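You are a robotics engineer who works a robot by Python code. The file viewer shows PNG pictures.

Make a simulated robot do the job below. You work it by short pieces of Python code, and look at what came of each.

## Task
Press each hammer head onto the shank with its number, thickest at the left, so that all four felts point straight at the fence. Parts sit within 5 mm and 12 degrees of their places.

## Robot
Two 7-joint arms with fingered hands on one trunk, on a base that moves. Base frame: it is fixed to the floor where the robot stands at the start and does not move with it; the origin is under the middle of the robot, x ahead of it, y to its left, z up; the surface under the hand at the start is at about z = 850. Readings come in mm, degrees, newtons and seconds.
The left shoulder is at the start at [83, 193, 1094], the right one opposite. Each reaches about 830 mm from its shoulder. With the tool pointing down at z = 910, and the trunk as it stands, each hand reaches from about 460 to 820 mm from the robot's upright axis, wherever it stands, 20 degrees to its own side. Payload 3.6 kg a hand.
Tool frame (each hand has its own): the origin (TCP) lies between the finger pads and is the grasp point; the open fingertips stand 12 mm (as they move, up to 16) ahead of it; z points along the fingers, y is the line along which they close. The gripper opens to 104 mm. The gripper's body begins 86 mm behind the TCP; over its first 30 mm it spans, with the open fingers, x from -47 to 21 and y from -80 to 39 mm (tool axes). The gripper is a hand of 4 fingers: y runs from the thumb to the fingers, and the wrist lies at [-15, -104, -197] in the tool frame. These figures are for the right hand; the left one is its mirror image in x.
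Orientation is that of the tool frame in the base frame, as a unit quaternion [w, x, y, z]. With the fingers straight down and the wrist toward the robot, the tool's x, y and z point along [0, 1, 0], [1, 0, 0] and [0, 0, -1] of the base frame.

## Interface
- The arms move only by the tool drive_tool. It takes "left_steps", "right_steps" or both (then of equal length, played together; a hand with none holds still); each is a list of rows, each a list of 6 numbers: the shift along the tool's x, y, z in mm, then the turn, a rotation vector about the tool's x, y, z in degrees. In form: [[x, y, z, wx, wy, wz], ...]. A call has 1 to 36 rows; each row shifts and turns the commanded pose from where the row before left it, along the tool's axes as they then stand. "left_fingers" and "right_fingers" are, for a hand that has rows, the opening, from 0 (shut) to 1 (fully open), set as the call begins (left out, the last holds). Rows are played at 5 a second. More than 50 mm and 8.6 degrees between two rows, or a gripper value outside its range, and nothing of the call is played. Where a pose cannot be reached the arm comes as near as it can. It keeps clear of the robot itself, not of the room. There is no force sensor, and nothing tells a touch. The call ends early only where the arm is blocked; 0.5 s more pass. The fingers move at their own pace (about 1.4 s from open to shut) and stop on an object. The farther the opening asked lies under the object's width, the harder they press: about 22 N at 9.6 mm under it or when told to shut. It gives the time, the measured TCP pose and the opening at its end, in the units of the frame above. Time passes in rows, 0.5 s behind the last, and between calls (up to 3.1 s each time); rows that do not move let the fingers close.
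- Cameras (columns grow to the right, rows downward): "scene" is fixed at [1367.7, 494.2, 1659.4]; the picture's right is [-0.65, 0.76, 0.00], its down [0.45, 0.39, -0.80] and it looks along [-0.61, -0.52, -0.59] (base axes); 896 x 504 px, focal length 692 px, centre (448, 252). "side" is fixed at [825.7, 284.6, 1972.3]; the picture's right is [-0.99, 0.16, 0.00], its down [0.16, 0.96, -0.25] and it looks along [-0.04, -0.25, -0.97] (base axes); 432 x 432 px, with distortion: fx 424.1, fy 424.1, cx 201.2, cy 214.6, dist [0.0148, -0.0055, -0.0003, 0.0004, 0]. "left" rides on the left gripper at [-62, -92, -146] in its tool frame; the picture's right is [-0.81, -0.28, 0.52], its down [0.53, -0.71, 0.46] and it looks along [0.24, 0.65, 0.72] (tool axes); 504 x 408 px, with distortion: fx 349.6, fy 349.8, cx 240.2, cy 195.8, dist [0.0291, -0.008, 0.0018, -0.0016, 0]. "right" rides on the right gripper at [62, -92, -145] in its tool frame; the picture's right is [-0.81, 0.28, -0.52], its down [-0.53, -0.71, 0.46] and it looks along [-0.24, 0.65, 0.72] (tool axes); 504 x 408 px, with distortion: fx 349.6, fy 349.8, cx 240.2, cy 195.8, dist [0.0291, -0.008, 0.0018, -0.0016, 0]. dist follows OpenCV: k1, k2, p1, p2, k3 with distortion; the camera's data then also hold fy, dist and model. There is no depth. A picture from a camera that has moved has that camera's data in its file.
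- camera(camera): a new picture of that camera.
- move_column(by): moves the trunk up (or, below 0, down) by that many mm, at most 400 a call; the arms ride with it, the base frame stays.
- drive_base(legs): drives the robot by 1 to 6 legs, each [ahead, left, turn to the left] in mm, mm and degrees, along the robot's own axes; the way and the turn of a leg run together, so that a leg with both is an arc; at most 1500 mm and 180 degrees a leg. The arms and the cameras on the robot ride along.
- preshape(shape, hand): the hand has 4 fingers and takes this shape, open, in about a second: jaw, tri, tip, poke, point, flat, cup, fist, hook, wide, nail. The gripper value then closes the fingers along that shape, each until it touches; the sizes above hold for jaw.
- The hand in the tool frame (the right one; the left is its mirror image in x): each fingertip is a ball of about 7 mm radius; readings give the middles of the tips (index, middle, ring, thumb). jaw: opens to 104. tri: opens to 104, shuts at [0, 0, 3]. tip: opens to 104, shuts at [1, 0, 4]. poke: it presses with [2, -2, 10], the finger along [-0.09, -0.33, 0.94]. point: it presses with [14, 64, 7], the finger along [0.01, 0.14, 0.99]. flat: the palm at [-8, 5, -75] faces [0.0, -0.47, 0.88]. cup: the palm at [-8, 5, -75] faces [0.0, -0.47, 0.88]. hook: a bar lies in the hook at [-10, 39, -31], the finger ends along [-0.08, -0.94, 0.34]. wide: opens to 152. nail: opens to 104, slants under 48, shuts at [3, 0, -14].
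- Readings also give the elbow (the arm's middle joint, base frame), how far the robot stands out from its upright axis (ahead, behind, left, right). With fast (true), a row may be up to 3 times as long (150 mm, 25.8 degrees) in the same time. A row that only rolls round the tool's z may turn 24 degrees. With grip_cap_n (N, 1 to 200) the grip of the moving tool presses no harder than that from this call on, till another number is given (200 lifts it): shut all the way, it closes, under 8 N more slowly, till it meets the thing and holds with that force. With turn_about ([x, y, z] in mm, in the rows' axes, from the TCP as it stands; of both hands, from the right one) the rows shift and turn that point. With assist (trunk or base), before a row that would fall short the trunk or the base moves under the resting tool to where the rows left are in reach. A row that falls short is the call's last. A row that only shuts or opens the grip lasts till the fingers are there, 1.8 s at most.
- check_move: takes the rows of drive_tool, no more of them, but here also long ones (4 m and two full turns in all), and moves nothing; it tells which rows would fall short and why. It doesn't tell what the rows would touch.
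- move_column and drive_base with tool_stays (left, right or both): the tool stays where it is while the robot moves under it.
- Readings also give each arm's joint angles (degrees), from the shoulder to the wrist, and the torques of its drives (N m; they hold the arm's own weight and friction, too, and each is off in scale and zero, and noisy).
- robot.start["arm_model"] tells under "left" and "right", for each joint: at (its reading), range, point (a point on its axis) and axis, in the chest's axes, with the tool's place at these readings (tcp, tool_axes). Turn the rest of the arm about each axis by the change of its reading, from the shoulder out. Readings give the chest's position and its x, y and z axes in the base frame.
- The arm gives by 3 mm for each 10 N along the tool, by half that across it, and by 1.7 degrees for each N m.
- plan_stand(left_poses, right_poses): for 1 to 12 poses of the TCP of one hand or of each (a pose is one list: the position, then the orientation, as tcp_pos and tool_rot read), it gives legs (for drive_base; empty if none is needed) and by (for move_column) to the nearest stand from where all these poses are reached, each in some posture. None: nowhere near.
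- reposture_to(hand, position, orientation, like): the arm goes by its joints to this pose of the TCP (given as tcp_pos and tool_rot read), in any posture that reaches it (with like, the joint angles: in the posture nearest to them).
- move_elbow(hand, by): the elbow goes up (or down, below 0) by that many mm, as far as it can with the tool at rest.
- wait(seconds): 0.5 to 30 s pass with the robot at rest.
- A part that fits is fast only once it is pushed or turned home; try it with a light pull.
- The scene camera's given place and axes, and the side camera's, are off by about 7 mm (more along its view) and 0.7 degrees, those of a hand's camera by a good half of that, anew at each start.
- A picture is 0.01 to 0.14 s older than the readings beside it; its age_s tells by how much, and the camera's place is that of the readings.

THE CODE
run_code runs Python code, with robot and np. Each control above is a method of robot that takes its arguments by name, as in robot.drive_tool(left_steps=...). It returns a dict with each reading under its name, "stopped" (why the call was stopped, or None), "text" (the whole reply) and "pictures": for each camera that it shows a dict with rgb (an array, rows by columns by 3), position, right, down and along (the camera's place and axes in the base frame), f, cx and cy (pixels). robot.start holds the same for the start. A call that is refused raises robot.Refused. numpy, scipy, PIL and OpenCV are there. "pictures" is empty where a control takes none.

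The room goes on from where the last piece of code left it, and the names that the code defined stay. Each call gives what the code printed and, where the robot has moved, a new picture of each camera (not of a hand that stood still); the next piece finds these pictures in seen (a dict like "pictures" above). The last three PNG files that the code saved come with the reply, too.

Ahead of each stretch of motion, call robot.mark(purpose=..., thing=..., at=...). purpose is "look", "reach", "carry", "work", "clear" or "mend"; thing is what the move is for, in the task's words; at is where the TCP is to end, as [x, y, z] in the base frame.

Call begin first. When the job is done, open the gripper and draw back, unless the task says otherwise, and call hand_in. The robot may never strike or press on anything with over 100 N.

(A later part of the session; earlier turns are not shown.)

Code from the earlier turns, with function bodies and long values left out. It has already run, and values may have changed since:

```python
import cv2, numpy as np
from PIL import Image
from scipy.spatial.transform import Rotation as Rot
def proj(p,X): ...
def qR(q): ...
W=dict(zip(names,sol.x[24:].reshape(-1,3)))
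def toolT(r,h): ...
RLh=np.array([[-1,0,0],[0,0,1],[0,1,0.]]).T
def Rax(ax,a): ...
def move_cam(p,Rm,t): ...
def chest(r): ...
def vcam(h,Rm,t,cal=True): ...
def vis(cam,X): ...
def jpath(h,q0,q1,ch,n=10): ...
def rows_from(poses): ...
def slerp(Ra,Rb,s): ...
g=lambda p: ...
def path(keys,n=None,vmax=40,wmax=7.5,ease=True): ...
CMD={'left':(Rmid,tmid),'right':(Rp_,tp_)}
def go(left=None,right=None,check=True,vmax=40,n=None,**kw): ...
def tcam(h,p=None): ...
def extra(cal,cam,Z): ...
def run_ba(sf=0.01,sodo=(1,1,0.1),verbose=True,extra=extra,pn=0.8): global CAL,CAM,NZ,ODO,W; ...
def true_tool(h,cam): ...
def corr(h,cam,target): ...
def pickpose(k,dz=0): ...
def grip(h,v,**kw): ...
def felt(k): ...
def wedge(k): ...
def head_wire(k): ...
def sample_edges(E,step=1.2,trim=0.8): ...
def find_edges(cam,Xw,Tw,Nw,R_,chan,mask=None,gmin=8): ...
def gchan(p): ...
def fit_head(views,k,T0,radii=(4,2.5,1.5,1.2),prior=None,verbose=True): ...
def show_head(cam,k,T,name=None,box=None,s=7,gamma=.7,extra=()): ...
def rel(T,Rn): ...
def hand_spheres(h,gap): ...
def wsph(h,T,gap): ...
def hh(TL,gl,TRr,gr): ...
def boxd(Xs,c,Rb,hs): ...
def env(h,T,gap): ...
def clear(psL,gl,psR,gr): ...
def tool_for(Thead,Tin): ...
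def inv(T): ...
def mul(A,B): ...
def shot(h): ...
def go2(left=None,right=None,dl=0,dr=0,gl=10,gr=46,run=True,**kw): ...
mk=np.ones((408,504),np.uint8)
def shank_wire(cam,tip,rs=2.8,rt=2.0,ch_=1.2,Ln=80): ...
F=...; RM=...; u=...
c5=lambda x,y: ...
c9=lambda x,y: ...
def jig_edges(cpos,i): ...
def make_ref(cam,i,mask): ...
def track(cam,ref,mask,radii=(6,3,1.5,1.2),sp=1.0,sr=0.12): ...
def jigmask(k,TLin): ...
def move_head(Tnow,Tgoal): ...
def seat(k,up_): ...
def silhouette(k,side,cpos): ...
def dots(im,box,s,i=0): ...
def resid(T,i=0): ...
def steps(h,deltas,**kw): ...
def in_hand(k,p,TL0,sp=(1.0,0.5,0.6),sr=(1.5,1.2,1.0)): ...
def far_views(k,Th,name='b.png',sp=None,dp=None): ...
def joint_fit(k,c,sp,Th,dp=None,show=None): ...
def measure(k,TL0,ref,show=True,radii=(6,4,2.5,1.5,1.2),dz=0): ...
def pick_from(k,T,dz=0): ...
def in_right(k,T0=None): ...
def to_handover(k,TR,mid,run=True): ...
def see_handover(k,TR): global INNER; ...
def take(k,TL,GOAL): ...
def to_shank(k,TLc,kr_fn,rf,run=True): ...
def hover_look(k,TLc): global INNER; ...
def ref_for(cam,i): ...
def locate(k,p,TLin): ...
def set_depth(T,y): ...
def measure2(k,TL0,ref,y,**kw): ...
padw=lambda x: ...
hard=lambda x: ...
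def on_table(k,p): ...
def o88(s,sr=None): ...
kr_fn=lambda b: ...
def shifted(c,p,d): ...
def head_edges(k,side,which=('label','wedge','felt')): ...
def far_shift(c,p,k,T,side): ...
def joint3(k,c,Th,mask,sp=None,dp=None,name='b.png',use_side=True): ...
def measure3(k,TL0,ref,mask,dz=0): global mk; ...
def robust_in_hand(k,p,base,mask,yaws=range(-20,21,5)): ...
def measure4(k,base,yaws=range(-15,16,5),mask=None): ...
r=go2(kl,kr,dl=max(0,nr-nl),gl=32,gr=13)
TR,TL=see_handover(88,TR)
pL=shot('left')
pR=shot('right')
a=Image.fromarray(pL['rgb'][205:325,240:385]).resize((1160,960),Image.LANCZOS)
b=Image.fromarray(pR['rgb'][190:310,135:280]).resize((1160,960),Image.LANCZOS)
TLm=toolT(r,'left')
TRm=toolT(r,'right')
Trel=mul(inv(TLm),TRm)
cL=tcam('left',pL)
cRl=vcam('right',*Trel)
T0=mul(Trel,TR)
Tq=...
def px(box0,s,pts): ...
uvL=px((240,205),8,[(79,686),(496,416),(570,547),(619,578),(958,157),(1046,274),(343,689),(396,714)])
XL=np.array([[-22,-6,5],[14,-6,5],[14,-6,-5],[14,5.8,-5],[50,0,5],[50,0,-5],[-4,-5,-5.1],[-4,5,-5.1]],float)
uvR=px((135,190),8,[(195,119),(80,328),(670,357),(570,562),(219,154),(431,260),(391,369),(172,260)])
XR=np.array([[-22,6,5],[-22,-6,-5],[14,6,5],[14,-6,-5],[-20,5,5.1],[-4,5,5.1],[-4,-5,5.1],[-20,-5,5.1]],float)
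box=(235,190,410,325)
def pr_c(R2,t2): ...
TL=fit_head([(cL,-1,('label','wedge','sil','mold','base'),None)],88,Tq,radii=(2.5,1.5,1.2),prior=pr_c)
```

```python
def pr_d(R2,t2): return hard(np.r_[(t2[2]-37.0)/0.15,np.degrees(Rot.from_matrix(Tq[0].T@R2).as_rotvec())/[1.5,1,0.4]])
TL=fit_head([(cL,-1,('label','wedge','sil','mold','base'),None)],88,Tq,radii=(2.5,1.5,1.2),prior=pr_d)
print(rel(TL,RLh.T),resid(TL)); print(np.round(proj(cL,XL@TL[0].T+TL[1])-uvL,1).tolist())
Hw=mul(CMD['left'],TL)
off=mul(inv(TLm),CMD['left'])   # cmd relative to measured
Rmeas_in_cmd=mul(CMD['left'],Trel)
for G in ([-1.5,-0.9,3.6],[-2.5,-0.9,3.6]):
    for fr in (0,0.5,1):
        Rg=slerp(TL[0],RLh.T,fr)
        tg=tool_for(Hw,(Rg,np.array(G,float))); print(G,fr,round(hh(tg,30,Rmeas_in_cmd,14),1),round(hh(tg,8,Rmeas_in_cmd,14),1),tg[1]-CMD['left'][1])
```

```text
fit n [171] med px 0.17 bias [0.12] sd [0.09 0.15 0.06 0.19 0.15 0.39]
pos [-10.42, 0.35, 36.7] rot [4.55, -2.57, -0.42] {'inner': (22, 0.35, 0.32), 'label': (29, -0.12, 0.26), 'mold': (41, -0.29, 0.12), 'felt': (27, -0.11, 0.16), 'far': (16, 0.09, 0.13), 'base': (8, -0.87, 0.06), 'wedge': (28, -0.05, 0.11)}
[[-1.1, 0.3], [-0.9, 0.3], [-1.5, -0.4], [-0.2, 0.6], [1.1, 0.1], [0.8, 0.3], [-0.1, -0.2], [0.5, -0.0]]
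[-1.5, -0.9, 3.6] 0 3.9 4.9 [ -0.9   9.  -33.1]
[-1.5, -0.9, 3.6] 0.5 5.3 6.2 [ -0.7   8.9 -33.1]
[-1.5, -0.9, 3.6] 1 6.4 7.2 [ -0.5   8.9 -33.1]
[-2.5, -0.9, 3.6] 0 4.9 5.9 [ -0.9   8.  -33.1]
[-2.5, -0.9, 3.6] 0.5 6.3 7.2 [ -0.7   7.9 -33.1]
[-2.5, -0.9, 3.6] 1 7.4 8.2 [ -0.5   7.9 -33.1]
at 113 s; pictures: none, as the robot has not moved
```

```python
G=np.array([-1.5,-0.9,3.6])
tg=tool_for(Hw,(RLh.T,G+[0,0.2,-0.3]))
robot.mark(purpose='reach',thing='hammer head 88',at=[float(x) for x in tg[1]])
r=go(left=[tg],n=4)
pL=shot('left'); pR=shot('right'); cL=tcam('left',pL)
m2=np.ones((408,504),np.uint8); m2[:,:222]=0
TLm2=toolT(r,'left'); Tpred=mul(inv(TLm2),mul(TLm,TL)); print('pred',rel(Tpred,RLh.T))
T=fit_head([(cL,-1,('label','wedge','sil','mold','base'),m2)],88,Tpred,radii=(5,3,1.5,1.2)); print('before closing',rel(T,RLh.T),resid(T))
show_head(cL,88,T,'a.png',(190,140,400,330),5,extra=[('ball',cL,x,7,(255,0,0)) for x in r['left_fingertips']])
Image.fromarray(pR['rgb'][150:330,110:290]).resize((1080,1080),Image.LANCZOS).save('b.png')
```

```text
rows 4 stopped None t 113.8 []
left tcp [ 828.7   -3.2 1076.8] cmd [ 829.2   -2.1 1076.6] rot err [-0.1 -0.2  0.2] gap 30.0 q [118.  48. -79. 106. 104. -61. -14.]
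   tips [[-7.7, 23.1, 3.6], [7.0, 23.2, 4.1], [25.0, -6.8, -56.3], [-0.2, -24.3, 3.0]]
pred pos [-1.08, -1.15, 3.96] rot [-0.08, 0.11, 0.07]
fit n [158] med px 0.12 bias [0.09] sd [0.09 0.28 0.15 0.19 0.22 0.42]
before closing pos [-2.19, -1.58, 2.13] rot [1.65, -1.78, 2.88] {'inner': (25, 0.05, 0.2), 'label': (24, -0.09, 0.11), 'mold': (31, -0.17, 0.1), 'felt': (26, -0.1, 0.2), 'far': (16, 0.14, 0.3), 'base': (8, -0.19, 0.22), 'wedge': (28, -0.14, 0.3)}
at 114 s; pictures: scene, left, side, a.png, b.png
```

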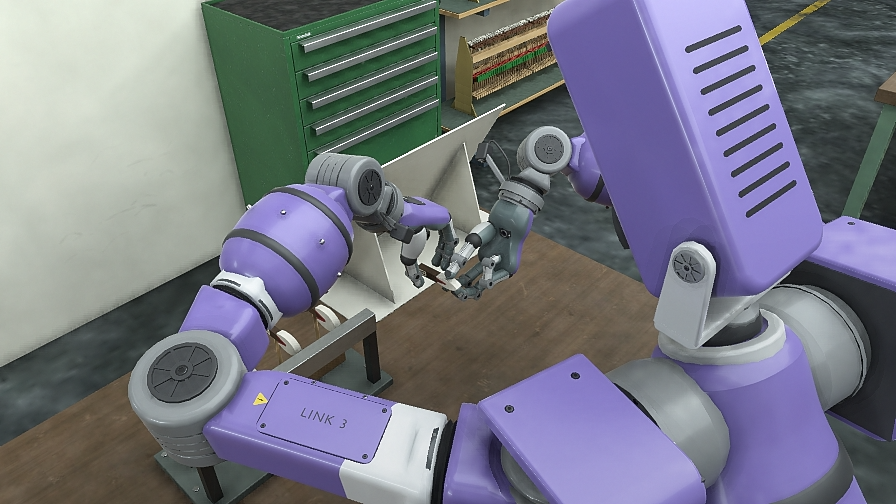

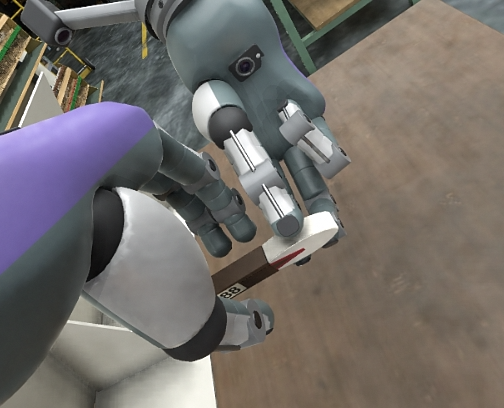

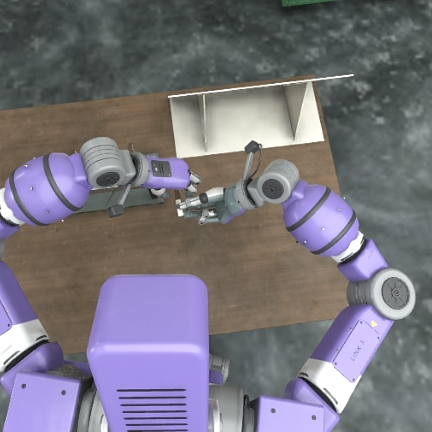

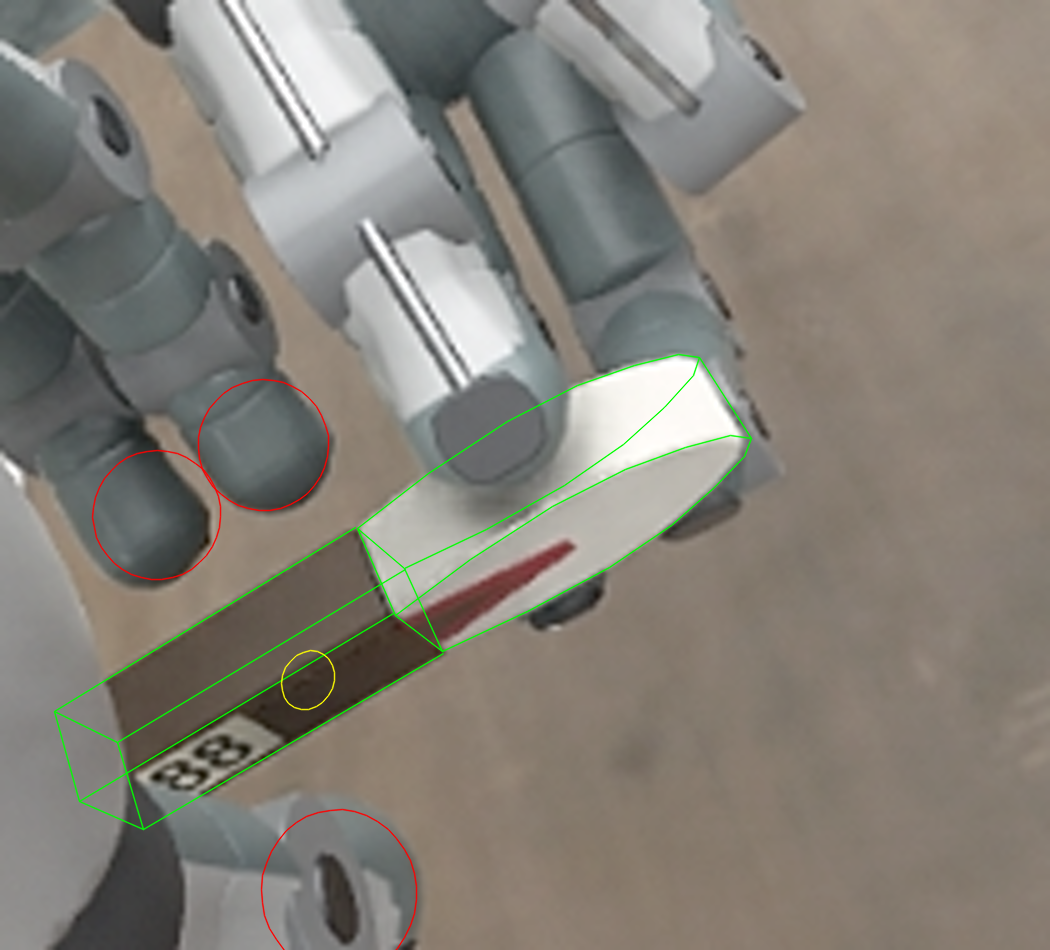

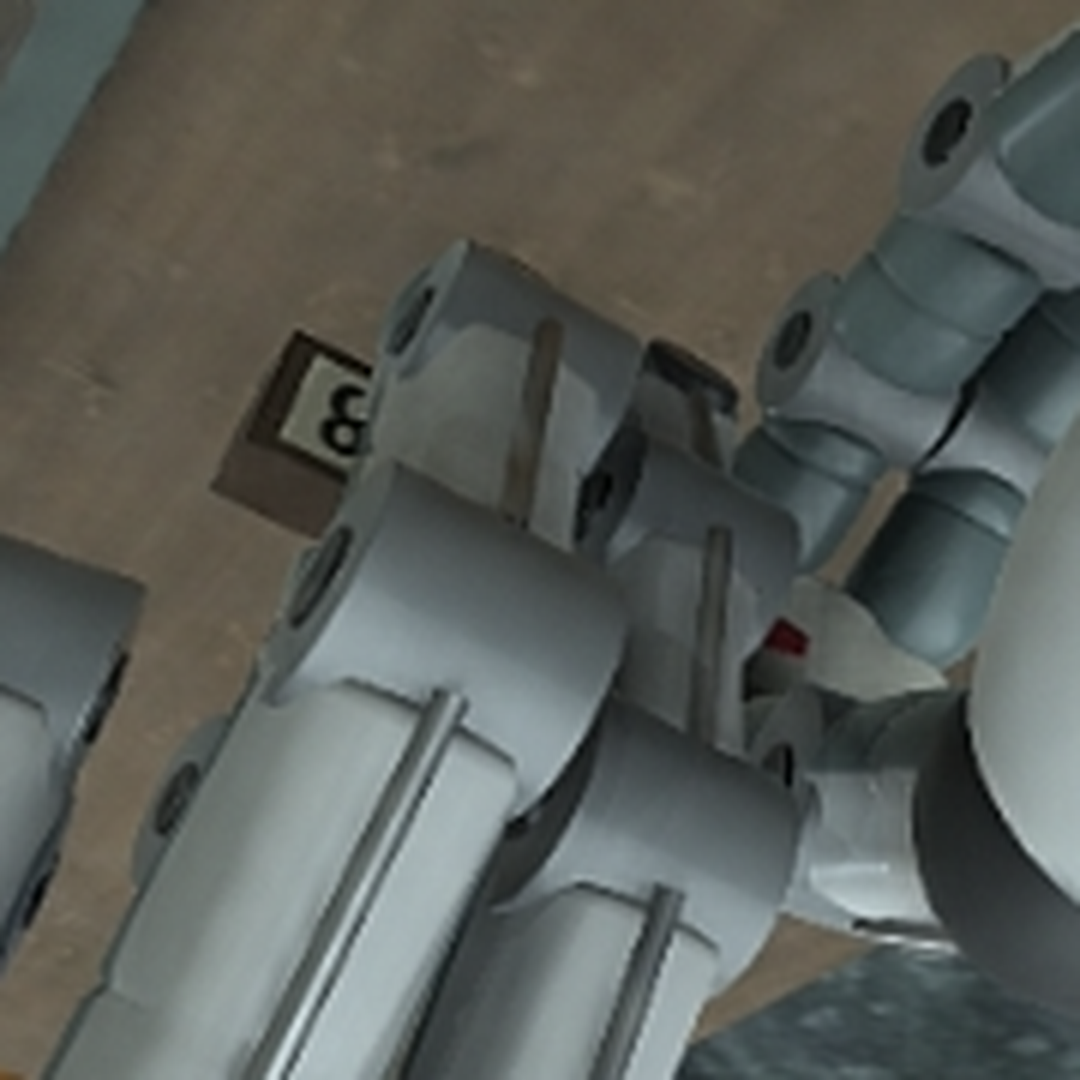

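```python
r=grip('left',0.0,grip_cap_n=14)
pL=shot('left'); cL=tcam('left',pL)
T0=(RLh.T,np.array([-1.5,-1.2,3.4])); pr=lambda R2,t2:np.r_[(t2-T0[1])/[1.5,0.5,0.7],np.degrees(Rot.from_matrix(T0[0].T@R2).as_rotvec())/[1.5,3,0.7]]
TLc=fit_head([(cL,-1,('wedge','sil','mold','base'),mk)],88,T0,radii=(5,3,1.5,1.2),prior=pr); print('closed',rel(TLc,RLh.T),resid(TLc))
show_head(cL,88,TLc,'a.png',(190,160,400,330),5,extra=[('ball',cL,x,7,(255,0,0)) for x in r['left_fingertips']])
```

```text
left grip t 115.7 gap 3.6 tips [[-9.0, 8.9, 3.4], [8.4, 9.1, 4.6], [24.7, -7.1, -60.3], [-0.1, -11.9, 2.8]] tcp [828.4, -3.3, 1077.2] None
fit n [117] med px 0.19 bias [0.04] sd [0.12 0.5  0.28 0.24 0.53 0.96]
closed pos [-2.4, -1.49, 2.49] rot [1.05, -0.05, 2.35] {'inner': (24, 0.17, 0.24), 'mold': (16, -0.16, 0.18), 'felt': (26, -0.05, 0.25), 'far': (16, 0.14, 0.36), 'base': (8, -0.1, 0.23), 'wedge': (27, -0.15, 0.26)}
at 116 s; pictures: scene, left, side, a.png
```

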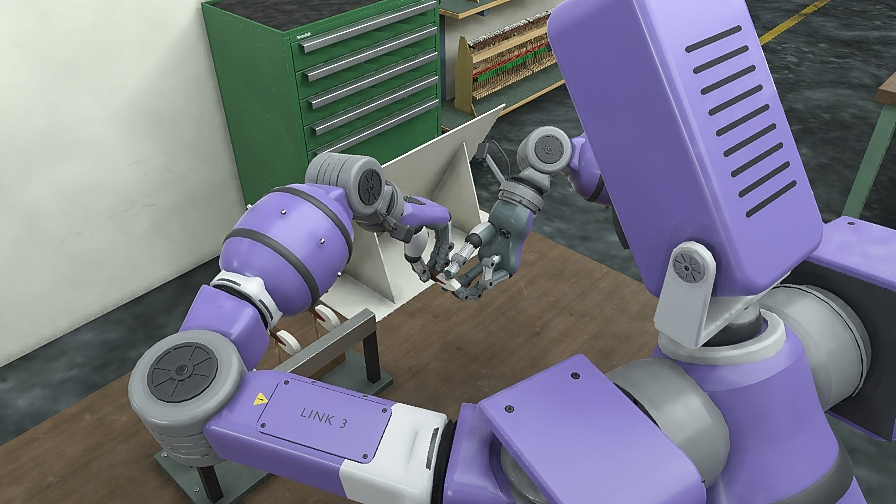

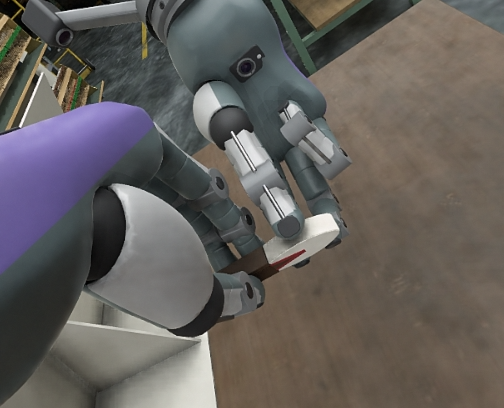

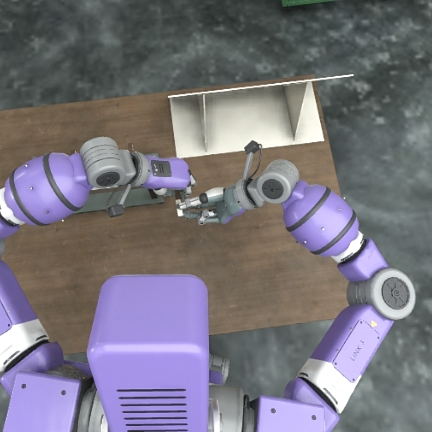

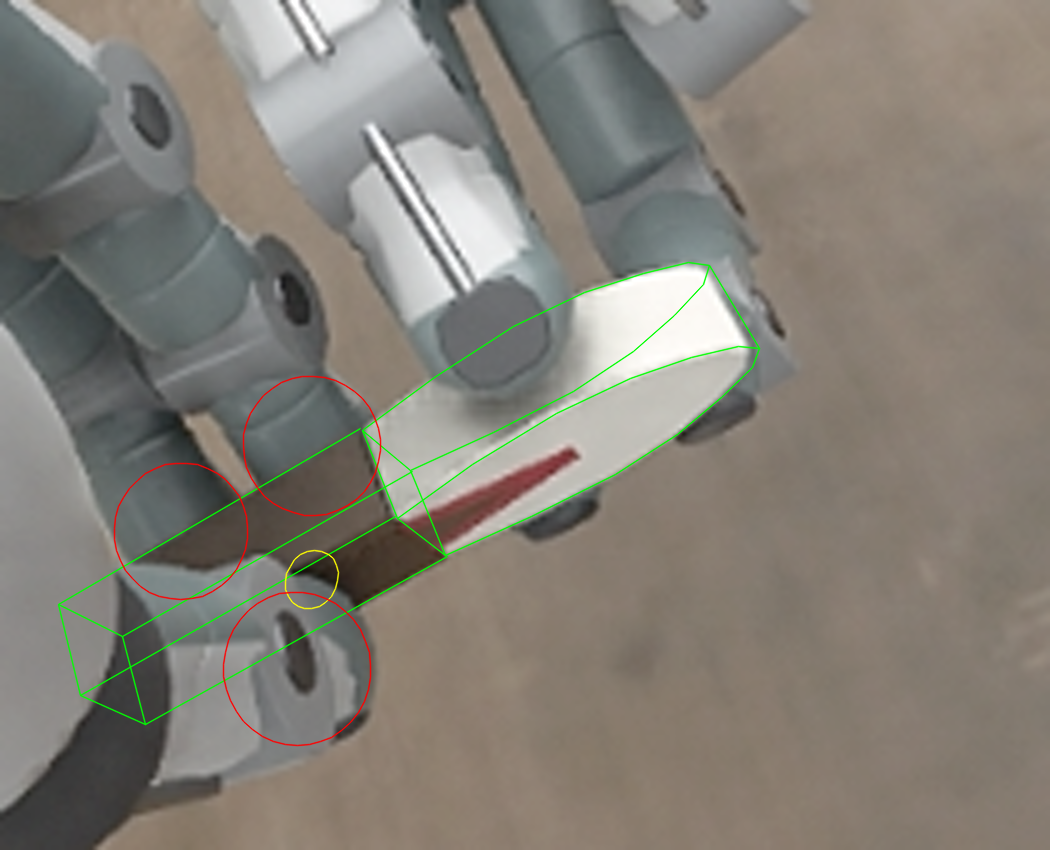

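```python
TLn=(RLh.T@Rax([0,0,1],0.8),np.array([-1.9,-1.3,3.1]))
kr_fn=lambda back:[(back[0],back[1]-45*u+50*F)]
r=to_shank(88,TLn,kr_fn,0.3)
if r is not None:
    INNER=True
    c,TLin,Tj=measure4(88,TLn[1])
```

```text
hand-hand [4, 4, 4, 8, 25, 74, 140, 190, 229, 264, 297, 326, 353, 377, 398, 410, 414]
left {'table': 159, 'fence': 58, 'easel': 110, 'shanks': 20}
right {'table': 169, 'fence': 107, 'easel': 115, 'shanks': 201}
rows 16 stopped None t 120.1 []
left tcp [1134.1 -163.5 1020.4] cmd [1134.  -164.7 1021.7] rot err [-0.1 -0.1  0.1] gap 4.0 q [112.  59. -76.  53. 118. -91. -78.]
   tips [[-9.0, 8.9, 3.4], [8.6, 8.8, 3.8], [24.9, -4.4, -66.1], [-0.9, -11.3, 3.3]]
right tcp [ 739.9   93.8 1073.3] cmd [ 740.    93.5 1072.9] rot err [-0.2  0.   0.1] gap 32.5 q [101.  54. -70. 106. 126. -76. 124.]
   tips [[8.3, 22.4, 4.0], [-9.0, 23.0, 3.5], [-25.8, -7.2, -55.2], [-0.3, -22.2, 2.7]]
robust 124 pos [-2.1, -0.84, 3.9] rot [-0.35, -0.22, -0.92]
track [ 0.71  0.37 -0.76 -0.13  0.03  0.08] sd [0.34 0.25 0.11 0.04 0.06 0.02] {'fi': (99, 0.13), 'fo': (97, 0.1), 'fe': (10, -0.03), 'r-': (40, -0.16), 'p-': (38, 0.04), 'b0': (6, 0.03), 'b1': (13, -0.01), 'b2': (6, 0.1), 'b3': (9, 0.08), 'k1': (21, -0.06), 'k-1': (32, -0.0)}
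left mouth-tip (u,F,z) [-0.31  1.98 19.  ] rot f,h,n [-0.25 -0.52 -1.73]
fit n [130, 90, 90] med px 0.17 bias [0.14 0.05 0.01] sd [0.06 0.21 0.13 0.18 0.22 0.35]
[{'inner': (26, 0.13, 0.31), 'mold': (16, -0.23, 0.07), 'felt': (26, -0.18, 0.18), 'far': (26, -0.09, 0.12), 'base': (8, -0.34, 0.04), 'wedge': (28, -0.11, 0.24)}, {'inner': (26, -0.25, 0.15), 'felt': (20, -0.21, 0.26), 'far': (28, 0.33, 0.13), 'tip': (8, -0.01, 0.08), 'base': (8, -0.06, 0.04)}, {'inner': (22, 0.06, 0.31), 'felt': (25, -0.29, 0.16), 'far': (27, 0.18, 0.09), 'tip': (8, -0.11, 0.06), 'base': (8, -0.08, 0.04)}]
joint mouth-tip (u,F,z) [-0.33  2.13 18.85] rot f,h,n [-0.51 -0.25 -2.37]
in hand pos [-2.19, -0.79, 4.05] rot [-0.61, 0.04, -1.55] tool-cmd [-0.49  2.55 -0.21]
at 120 s; pictures: scene, right, left, side, b.png, a.png
```

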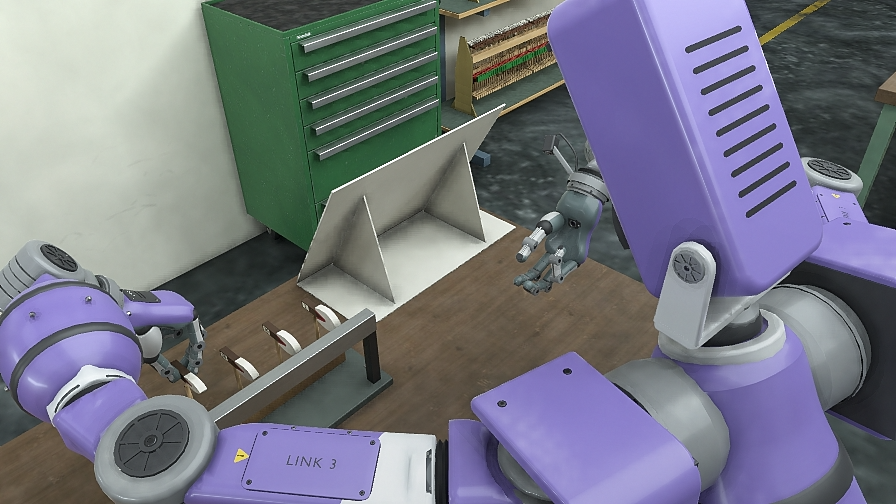

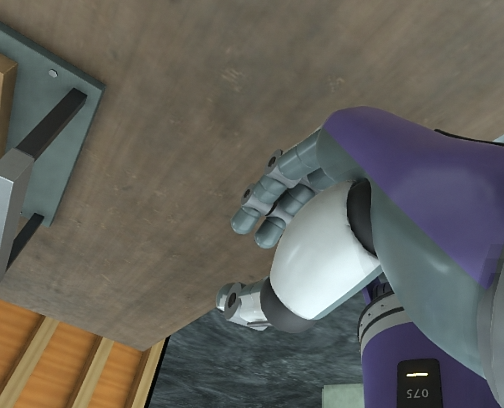

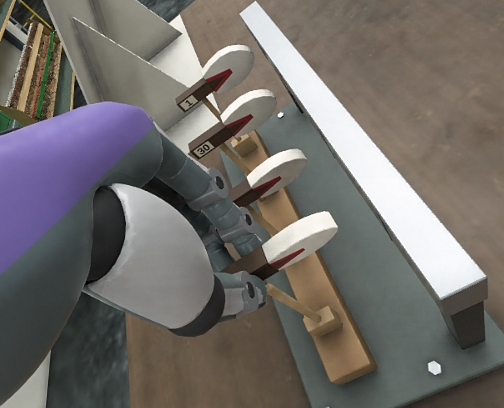

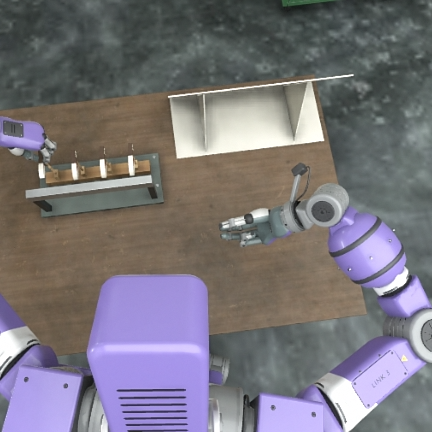

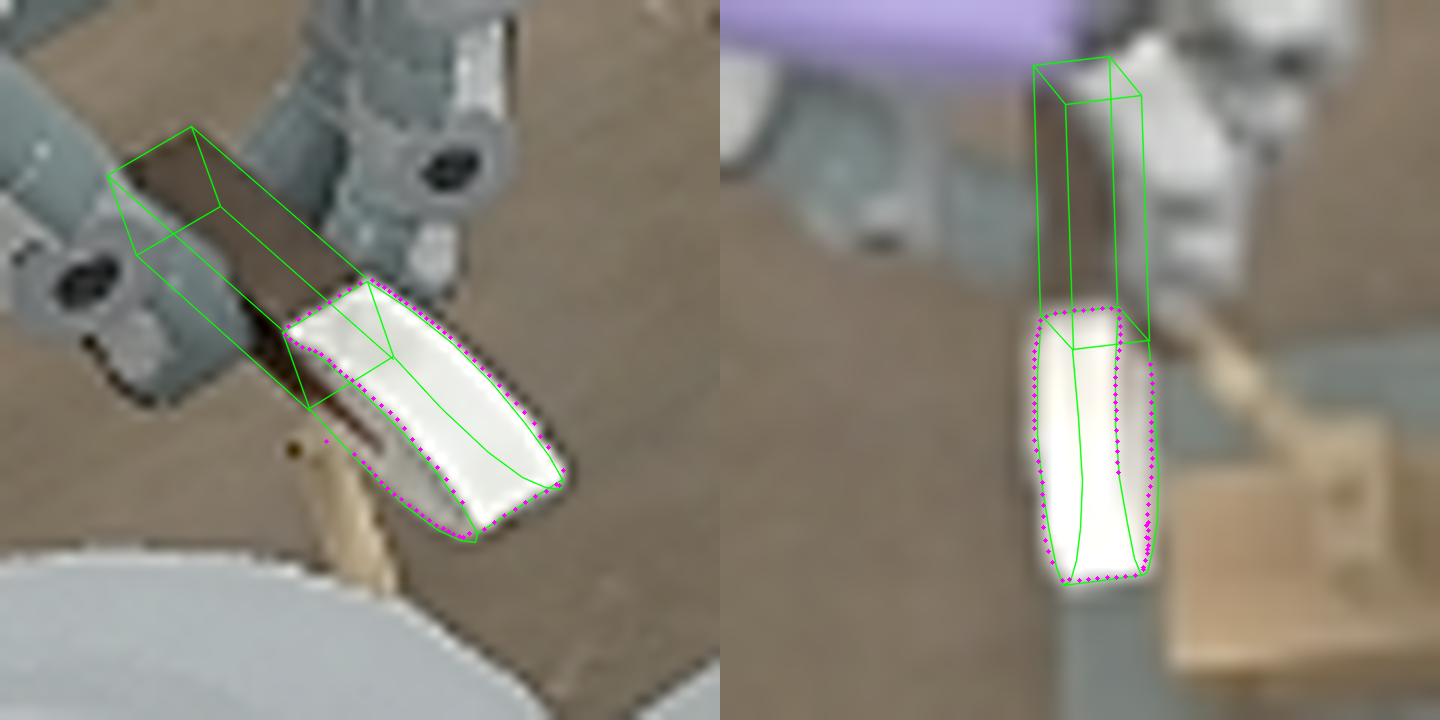

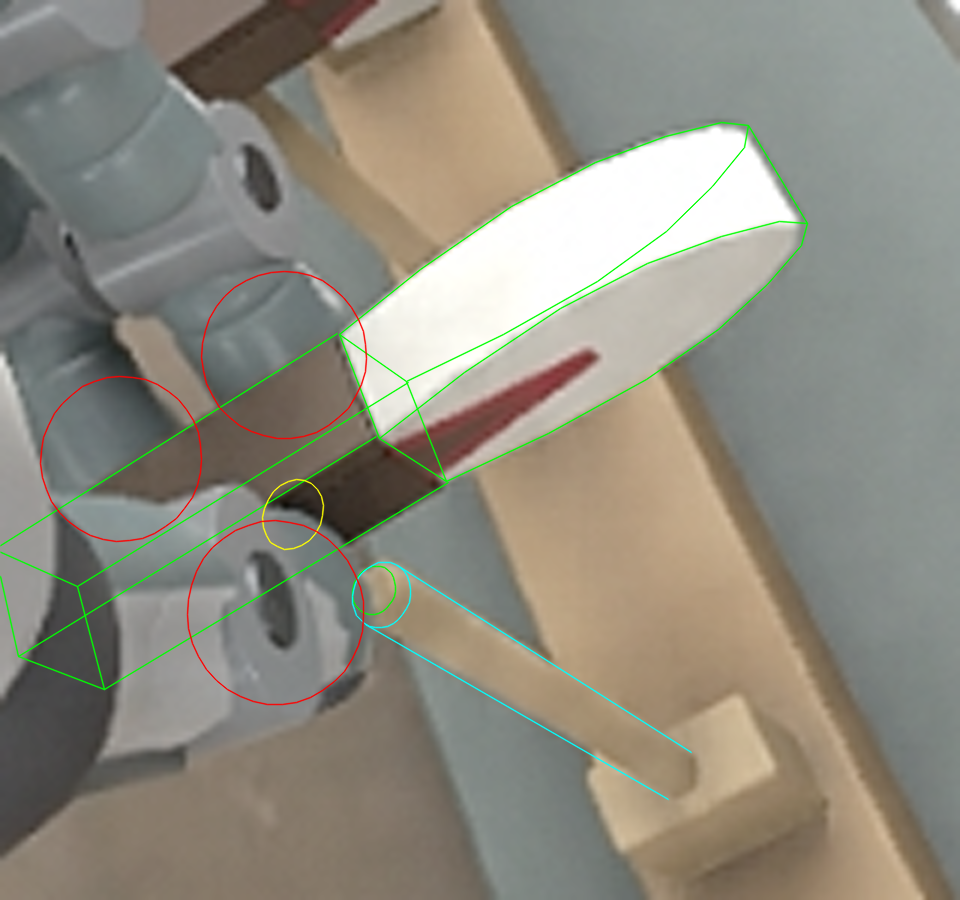

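```python
p=shot('left'); cH,REF=locate(88,p,TLin); import shutil; shutil.copy('a.png','c.png')
Tn=(slerp(Tj[0],RM,0.15),Tj[1])
tg=move_head(Tn,(RM,W['s4']+[0,0,9]))
robot.mark(purpose='carry',thing='hammer head 88',at=[float(x) for x in tg[1]])
r=go(left=[tg],n=4)
c,TLin,Tj=measure4(88,TLin[1])
```

```text
track [ 0.58  0.28 -0.82 -0.11  0.    0.09] sd [0.33 0.25 0.11 0.04 0.06 0.02] {'fi': (98, 0.05), 'fo': (97, 0.03), 'fe': (10, -0.01), 'r-': (41, -0.1), 'p-': (38, 0.01), 'b0': (6, 0.03), 'b1': (13, -0.0), 'b2': (6, 0.12), 'b3': (9, 0.09), 'k1': (21, -0.04), 'k-1': (33, 0.03)}
tool-cmd [-0.5  2.5 -0.1] tip px [266.9 287.9]
rows 4 stopped None t 121.5 []
left tcp [1134.5 -165.7 1006.9] cmd [1134.3 -166.5 1006. ] rot err [-0.  -0.   0.3] gap 4.0 q [110.  60. -75.  55. 118. -88. -79.]
   tips [[-9.0, 8.9, 3.4], [8.6, 8.8, 3.8], [24.9, -4.4, -66.1], [0.4, -11.0, 2.5]]
robust 120 pos [-1.78, -0.87, 3.91] rot [-0.69, -0.01, -0.39]
track [ 0.48 -0.62 -1.09 -0.03  0.01  0.02] sd [0.28 0.23 0.15 0.05 0.05 0.03] {'fi': (89, 0.02), 'fo': (83, 0.02), 'r-': (36, -0.2), 'p-': (45, 0.06), 'b0': (6, -0.01), 'b1': (13, 0.03), 'b2': (6, 0.01), 'b3': (7, 0.28), 'k1': (18, -0.12), 'k-1': (29, -0.04)}
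left mouth-tip (u,F,z) [-0.08 -0.69  4.45] rot f,h,n [-0.08 -0.11  0.8 ]
fit n [126, 93, 74] med px 0.14 bias [ 0.15 -0.03 -0.2 ] sd [0.06 0.22 0.12 0.17 0.21 0.37]
[{'inner': (25, -0.02, 0.27), 'mold': (11, -0.29, 0.15), 'felt': (27, -0.19, 0.18), 'far': (27, -0.06, 0.23), 'base': (8, -0.34, 0.06), 'wedge': (28, -0.13, 0.24)}, {'inner': (26, -0.17, 0.19), 'felt': (23, 0.02, 0.43), 'far': (28, 0.18, 0.16), 'tip': (8, -0.08, 0.04), 'base': (8, -0.1, 0.05)}, {'inner': (26, 0.21, 0.14), 'felt': (5, -1.02, 0.04), 'far': (27, 0.33, 0.08), 'tip': (8, 0.05, 0.05), 'base': (8, -0.07, 0.03)}]
joint mouth-tip (u,F,z) [-0.44 -0.59  3.64] rot f,h,n [-0.39  0.47 -0.44]
in hand pos [-1.77, -0.49, 4.72] rot [-1.0, 0.57, -1.63] tool-cmd [-0.64  2.34  1.01]
at 121 s; pictures: scene, left, side, c.png, b.png, a.png
```

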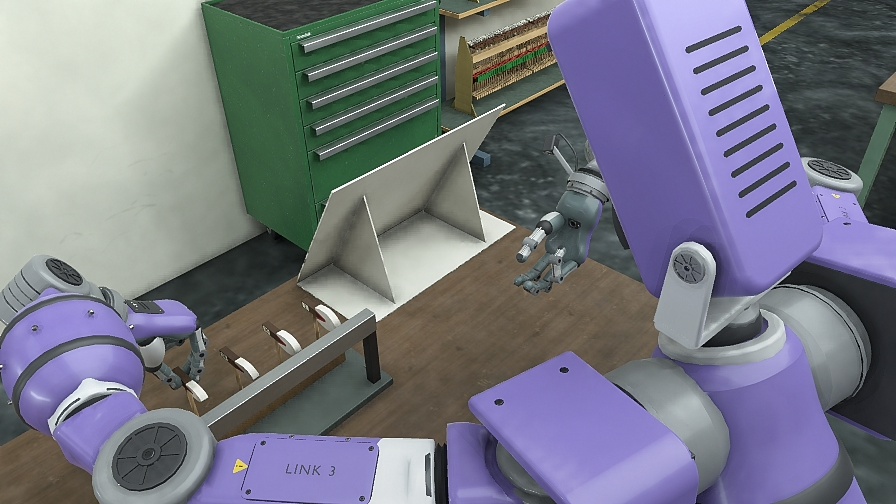

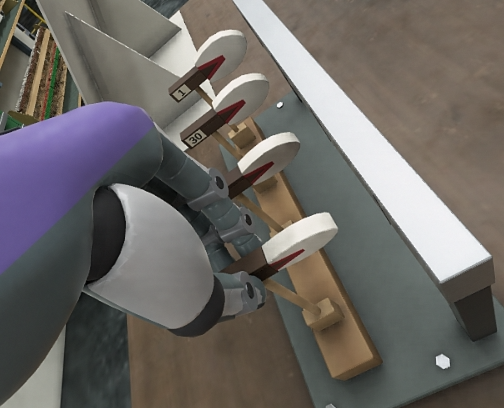

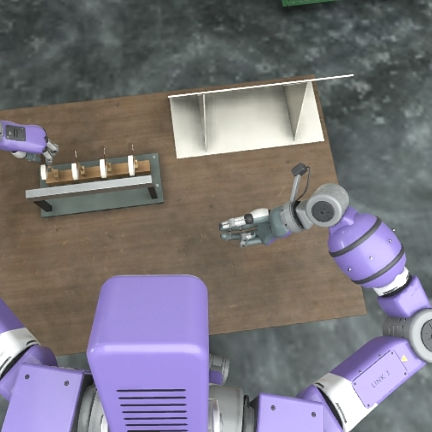

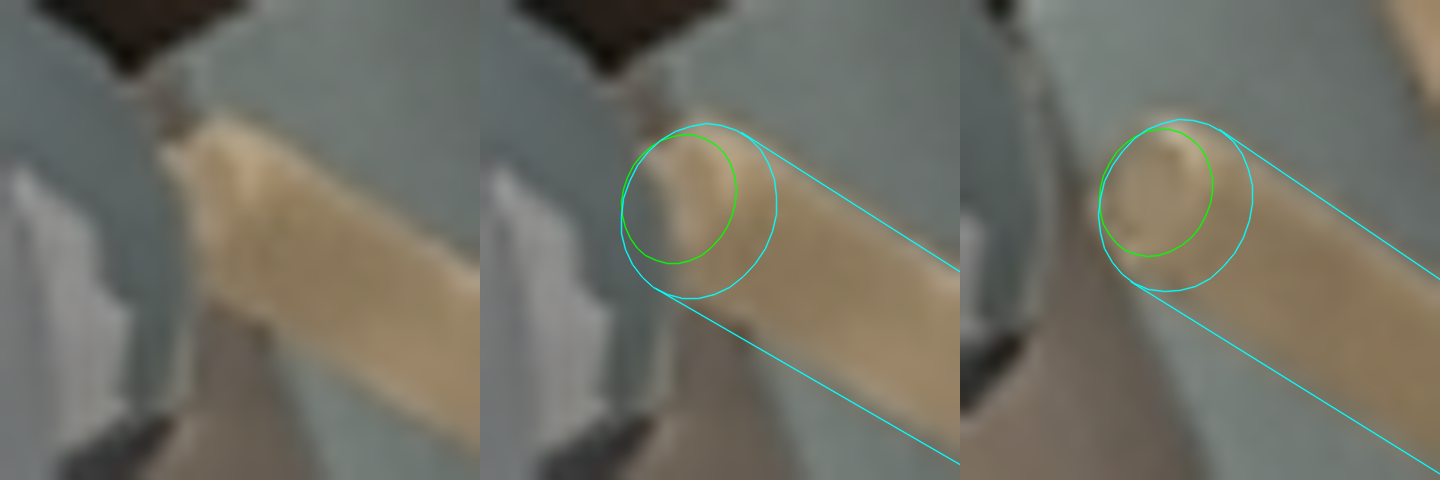

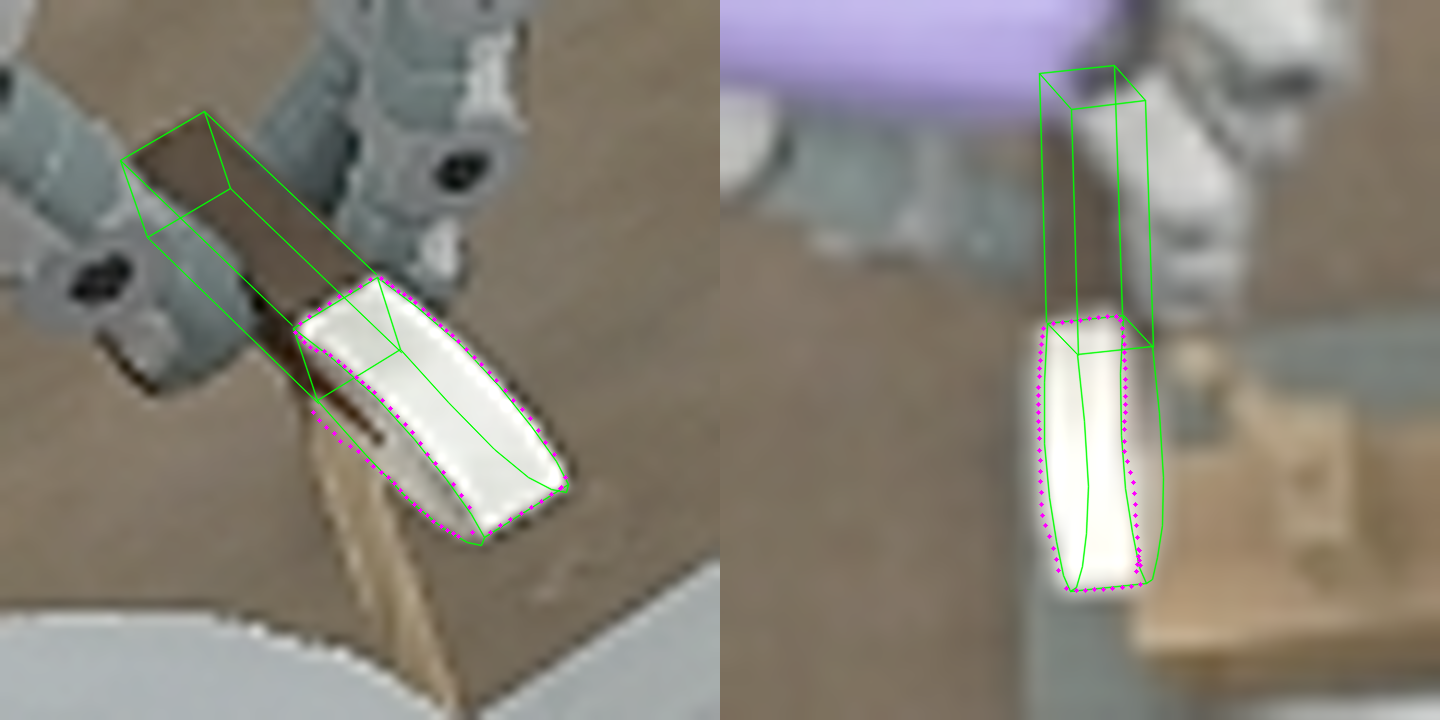

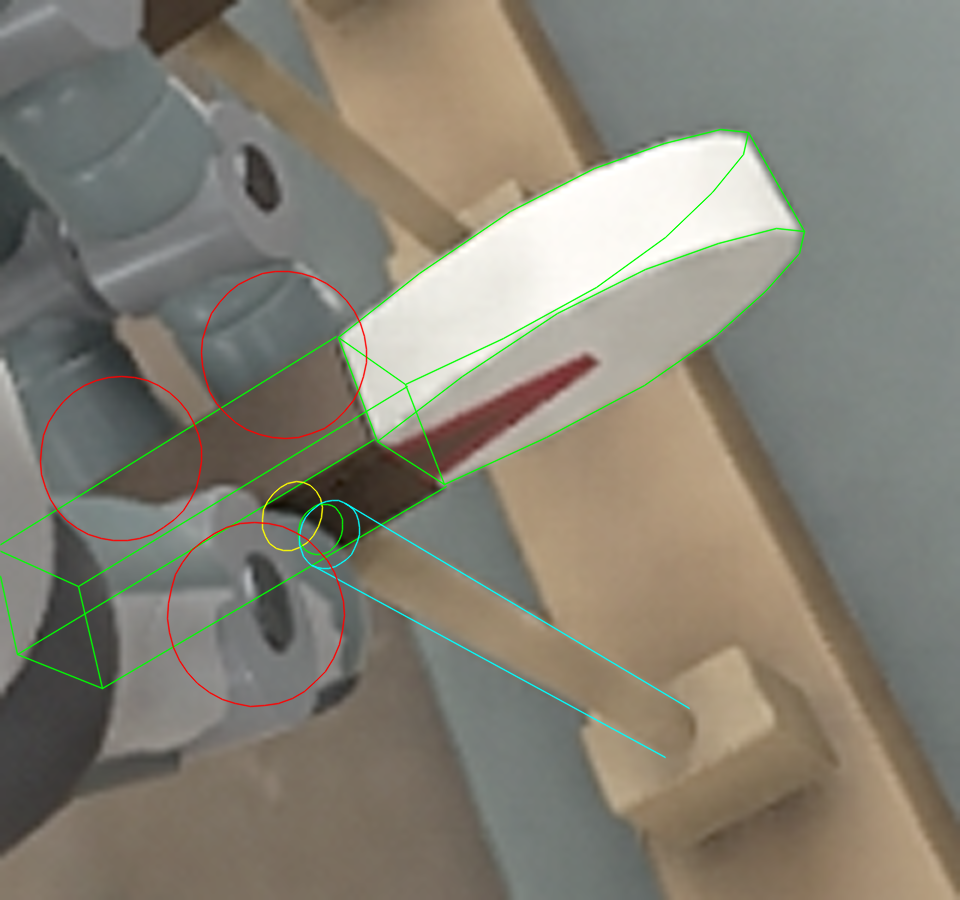

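```python
dl=0.35*u+0.75*F
robot.mark(purpose='work',thing='hammer head 88',at=[float(x) for x in CMD['left'][1]+dl+[0,0,-21]])
r=steps('left',[dl+[0,0,-1.5],[0,0,-2],[0,0,-2],[0,0,-2],[0,0,-2]])
c,TLin,Tj=measure4(88,TLin[1])
```

```text
t 122.7 stopped None tcp-cmd [0.5 1.5 3. ] gap 4.0 tips [[-9.0, 8.9, 3.4], [8.6, 8.8, 3.8], [24.9, -4.4, -66.1], [-0.2, -11.7, 3.0]] tq [11.59, 3.04, 5.28, 0.61, -0.06, 0.51, -0.1] []
robust 123 pos [-2.15, -0.36, 4.08] rot [-1.13, 0.83, -5.43]
track [ 0.12 -0.72 -0.8  -0.06  0.02  0.08] sd [0.27 0.23 0.15 0.05 0.05 0.03] {'fi': (82, -0.02), 'fo': (78, -0.01), 'r-': (38, -0.2), 'p-': (42, 0.1), 'b0': (6, -0.03), 'b1': (13, 0.05), 'b2': (6, 0.15), 'b3': (9, 0.2), 'k1': (15, -0.13), 'k-1': (24, -0.04)}
left mouth-tip (u,F,z) [-0.51  0.42 -2.51] rot f,h,n [-0.48  0.75 -4.41]
fit n [126, 90, 76] med px 0.13 bias [ 0.15 -0.06 -0.13] sd [0.06 0.19 0.12 0.17 0.19 0.31]
[{'inner': (26, -0.09, 0.19), 'mold': (13, -0.28, 0.08), 'felt': (24, -0.18, 0.16), 'far': (27, -0.05, 0.2), 'base': (8, -0.33, 0.06), 'wedge': (28, -0.14, 0.24)}, {'inner': (26, -0.05, 0.19), 'felt': (20, -0.03, 0.26), 'far': (28, 0.2, 0.12), 'tip': (8, 0.08, 0.05), 'base': (8, -0.01, 0.05)}, {'inner': (26, 0.16, 0.14), 'felt': (7, -0.79, 0.05), 'far': (27, 0.23, 0.07), 'tip': (8, -0.01, 0.1), 'base': (8, -0.04, 0.06)}]
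joint mouth-tip (u,F,z) [-0.54  0.43 -2.59] rot f,h,n [-0.58  0.68 -4.4 ]
in hand pos [-2.16, -0.32, 4.16] rot [-1.23, 0.77, -5.43] tool-cmd [-0.96  1.79  3.7 ]
at 123 s; pictures: scene, left, side, b.png, a.png
```

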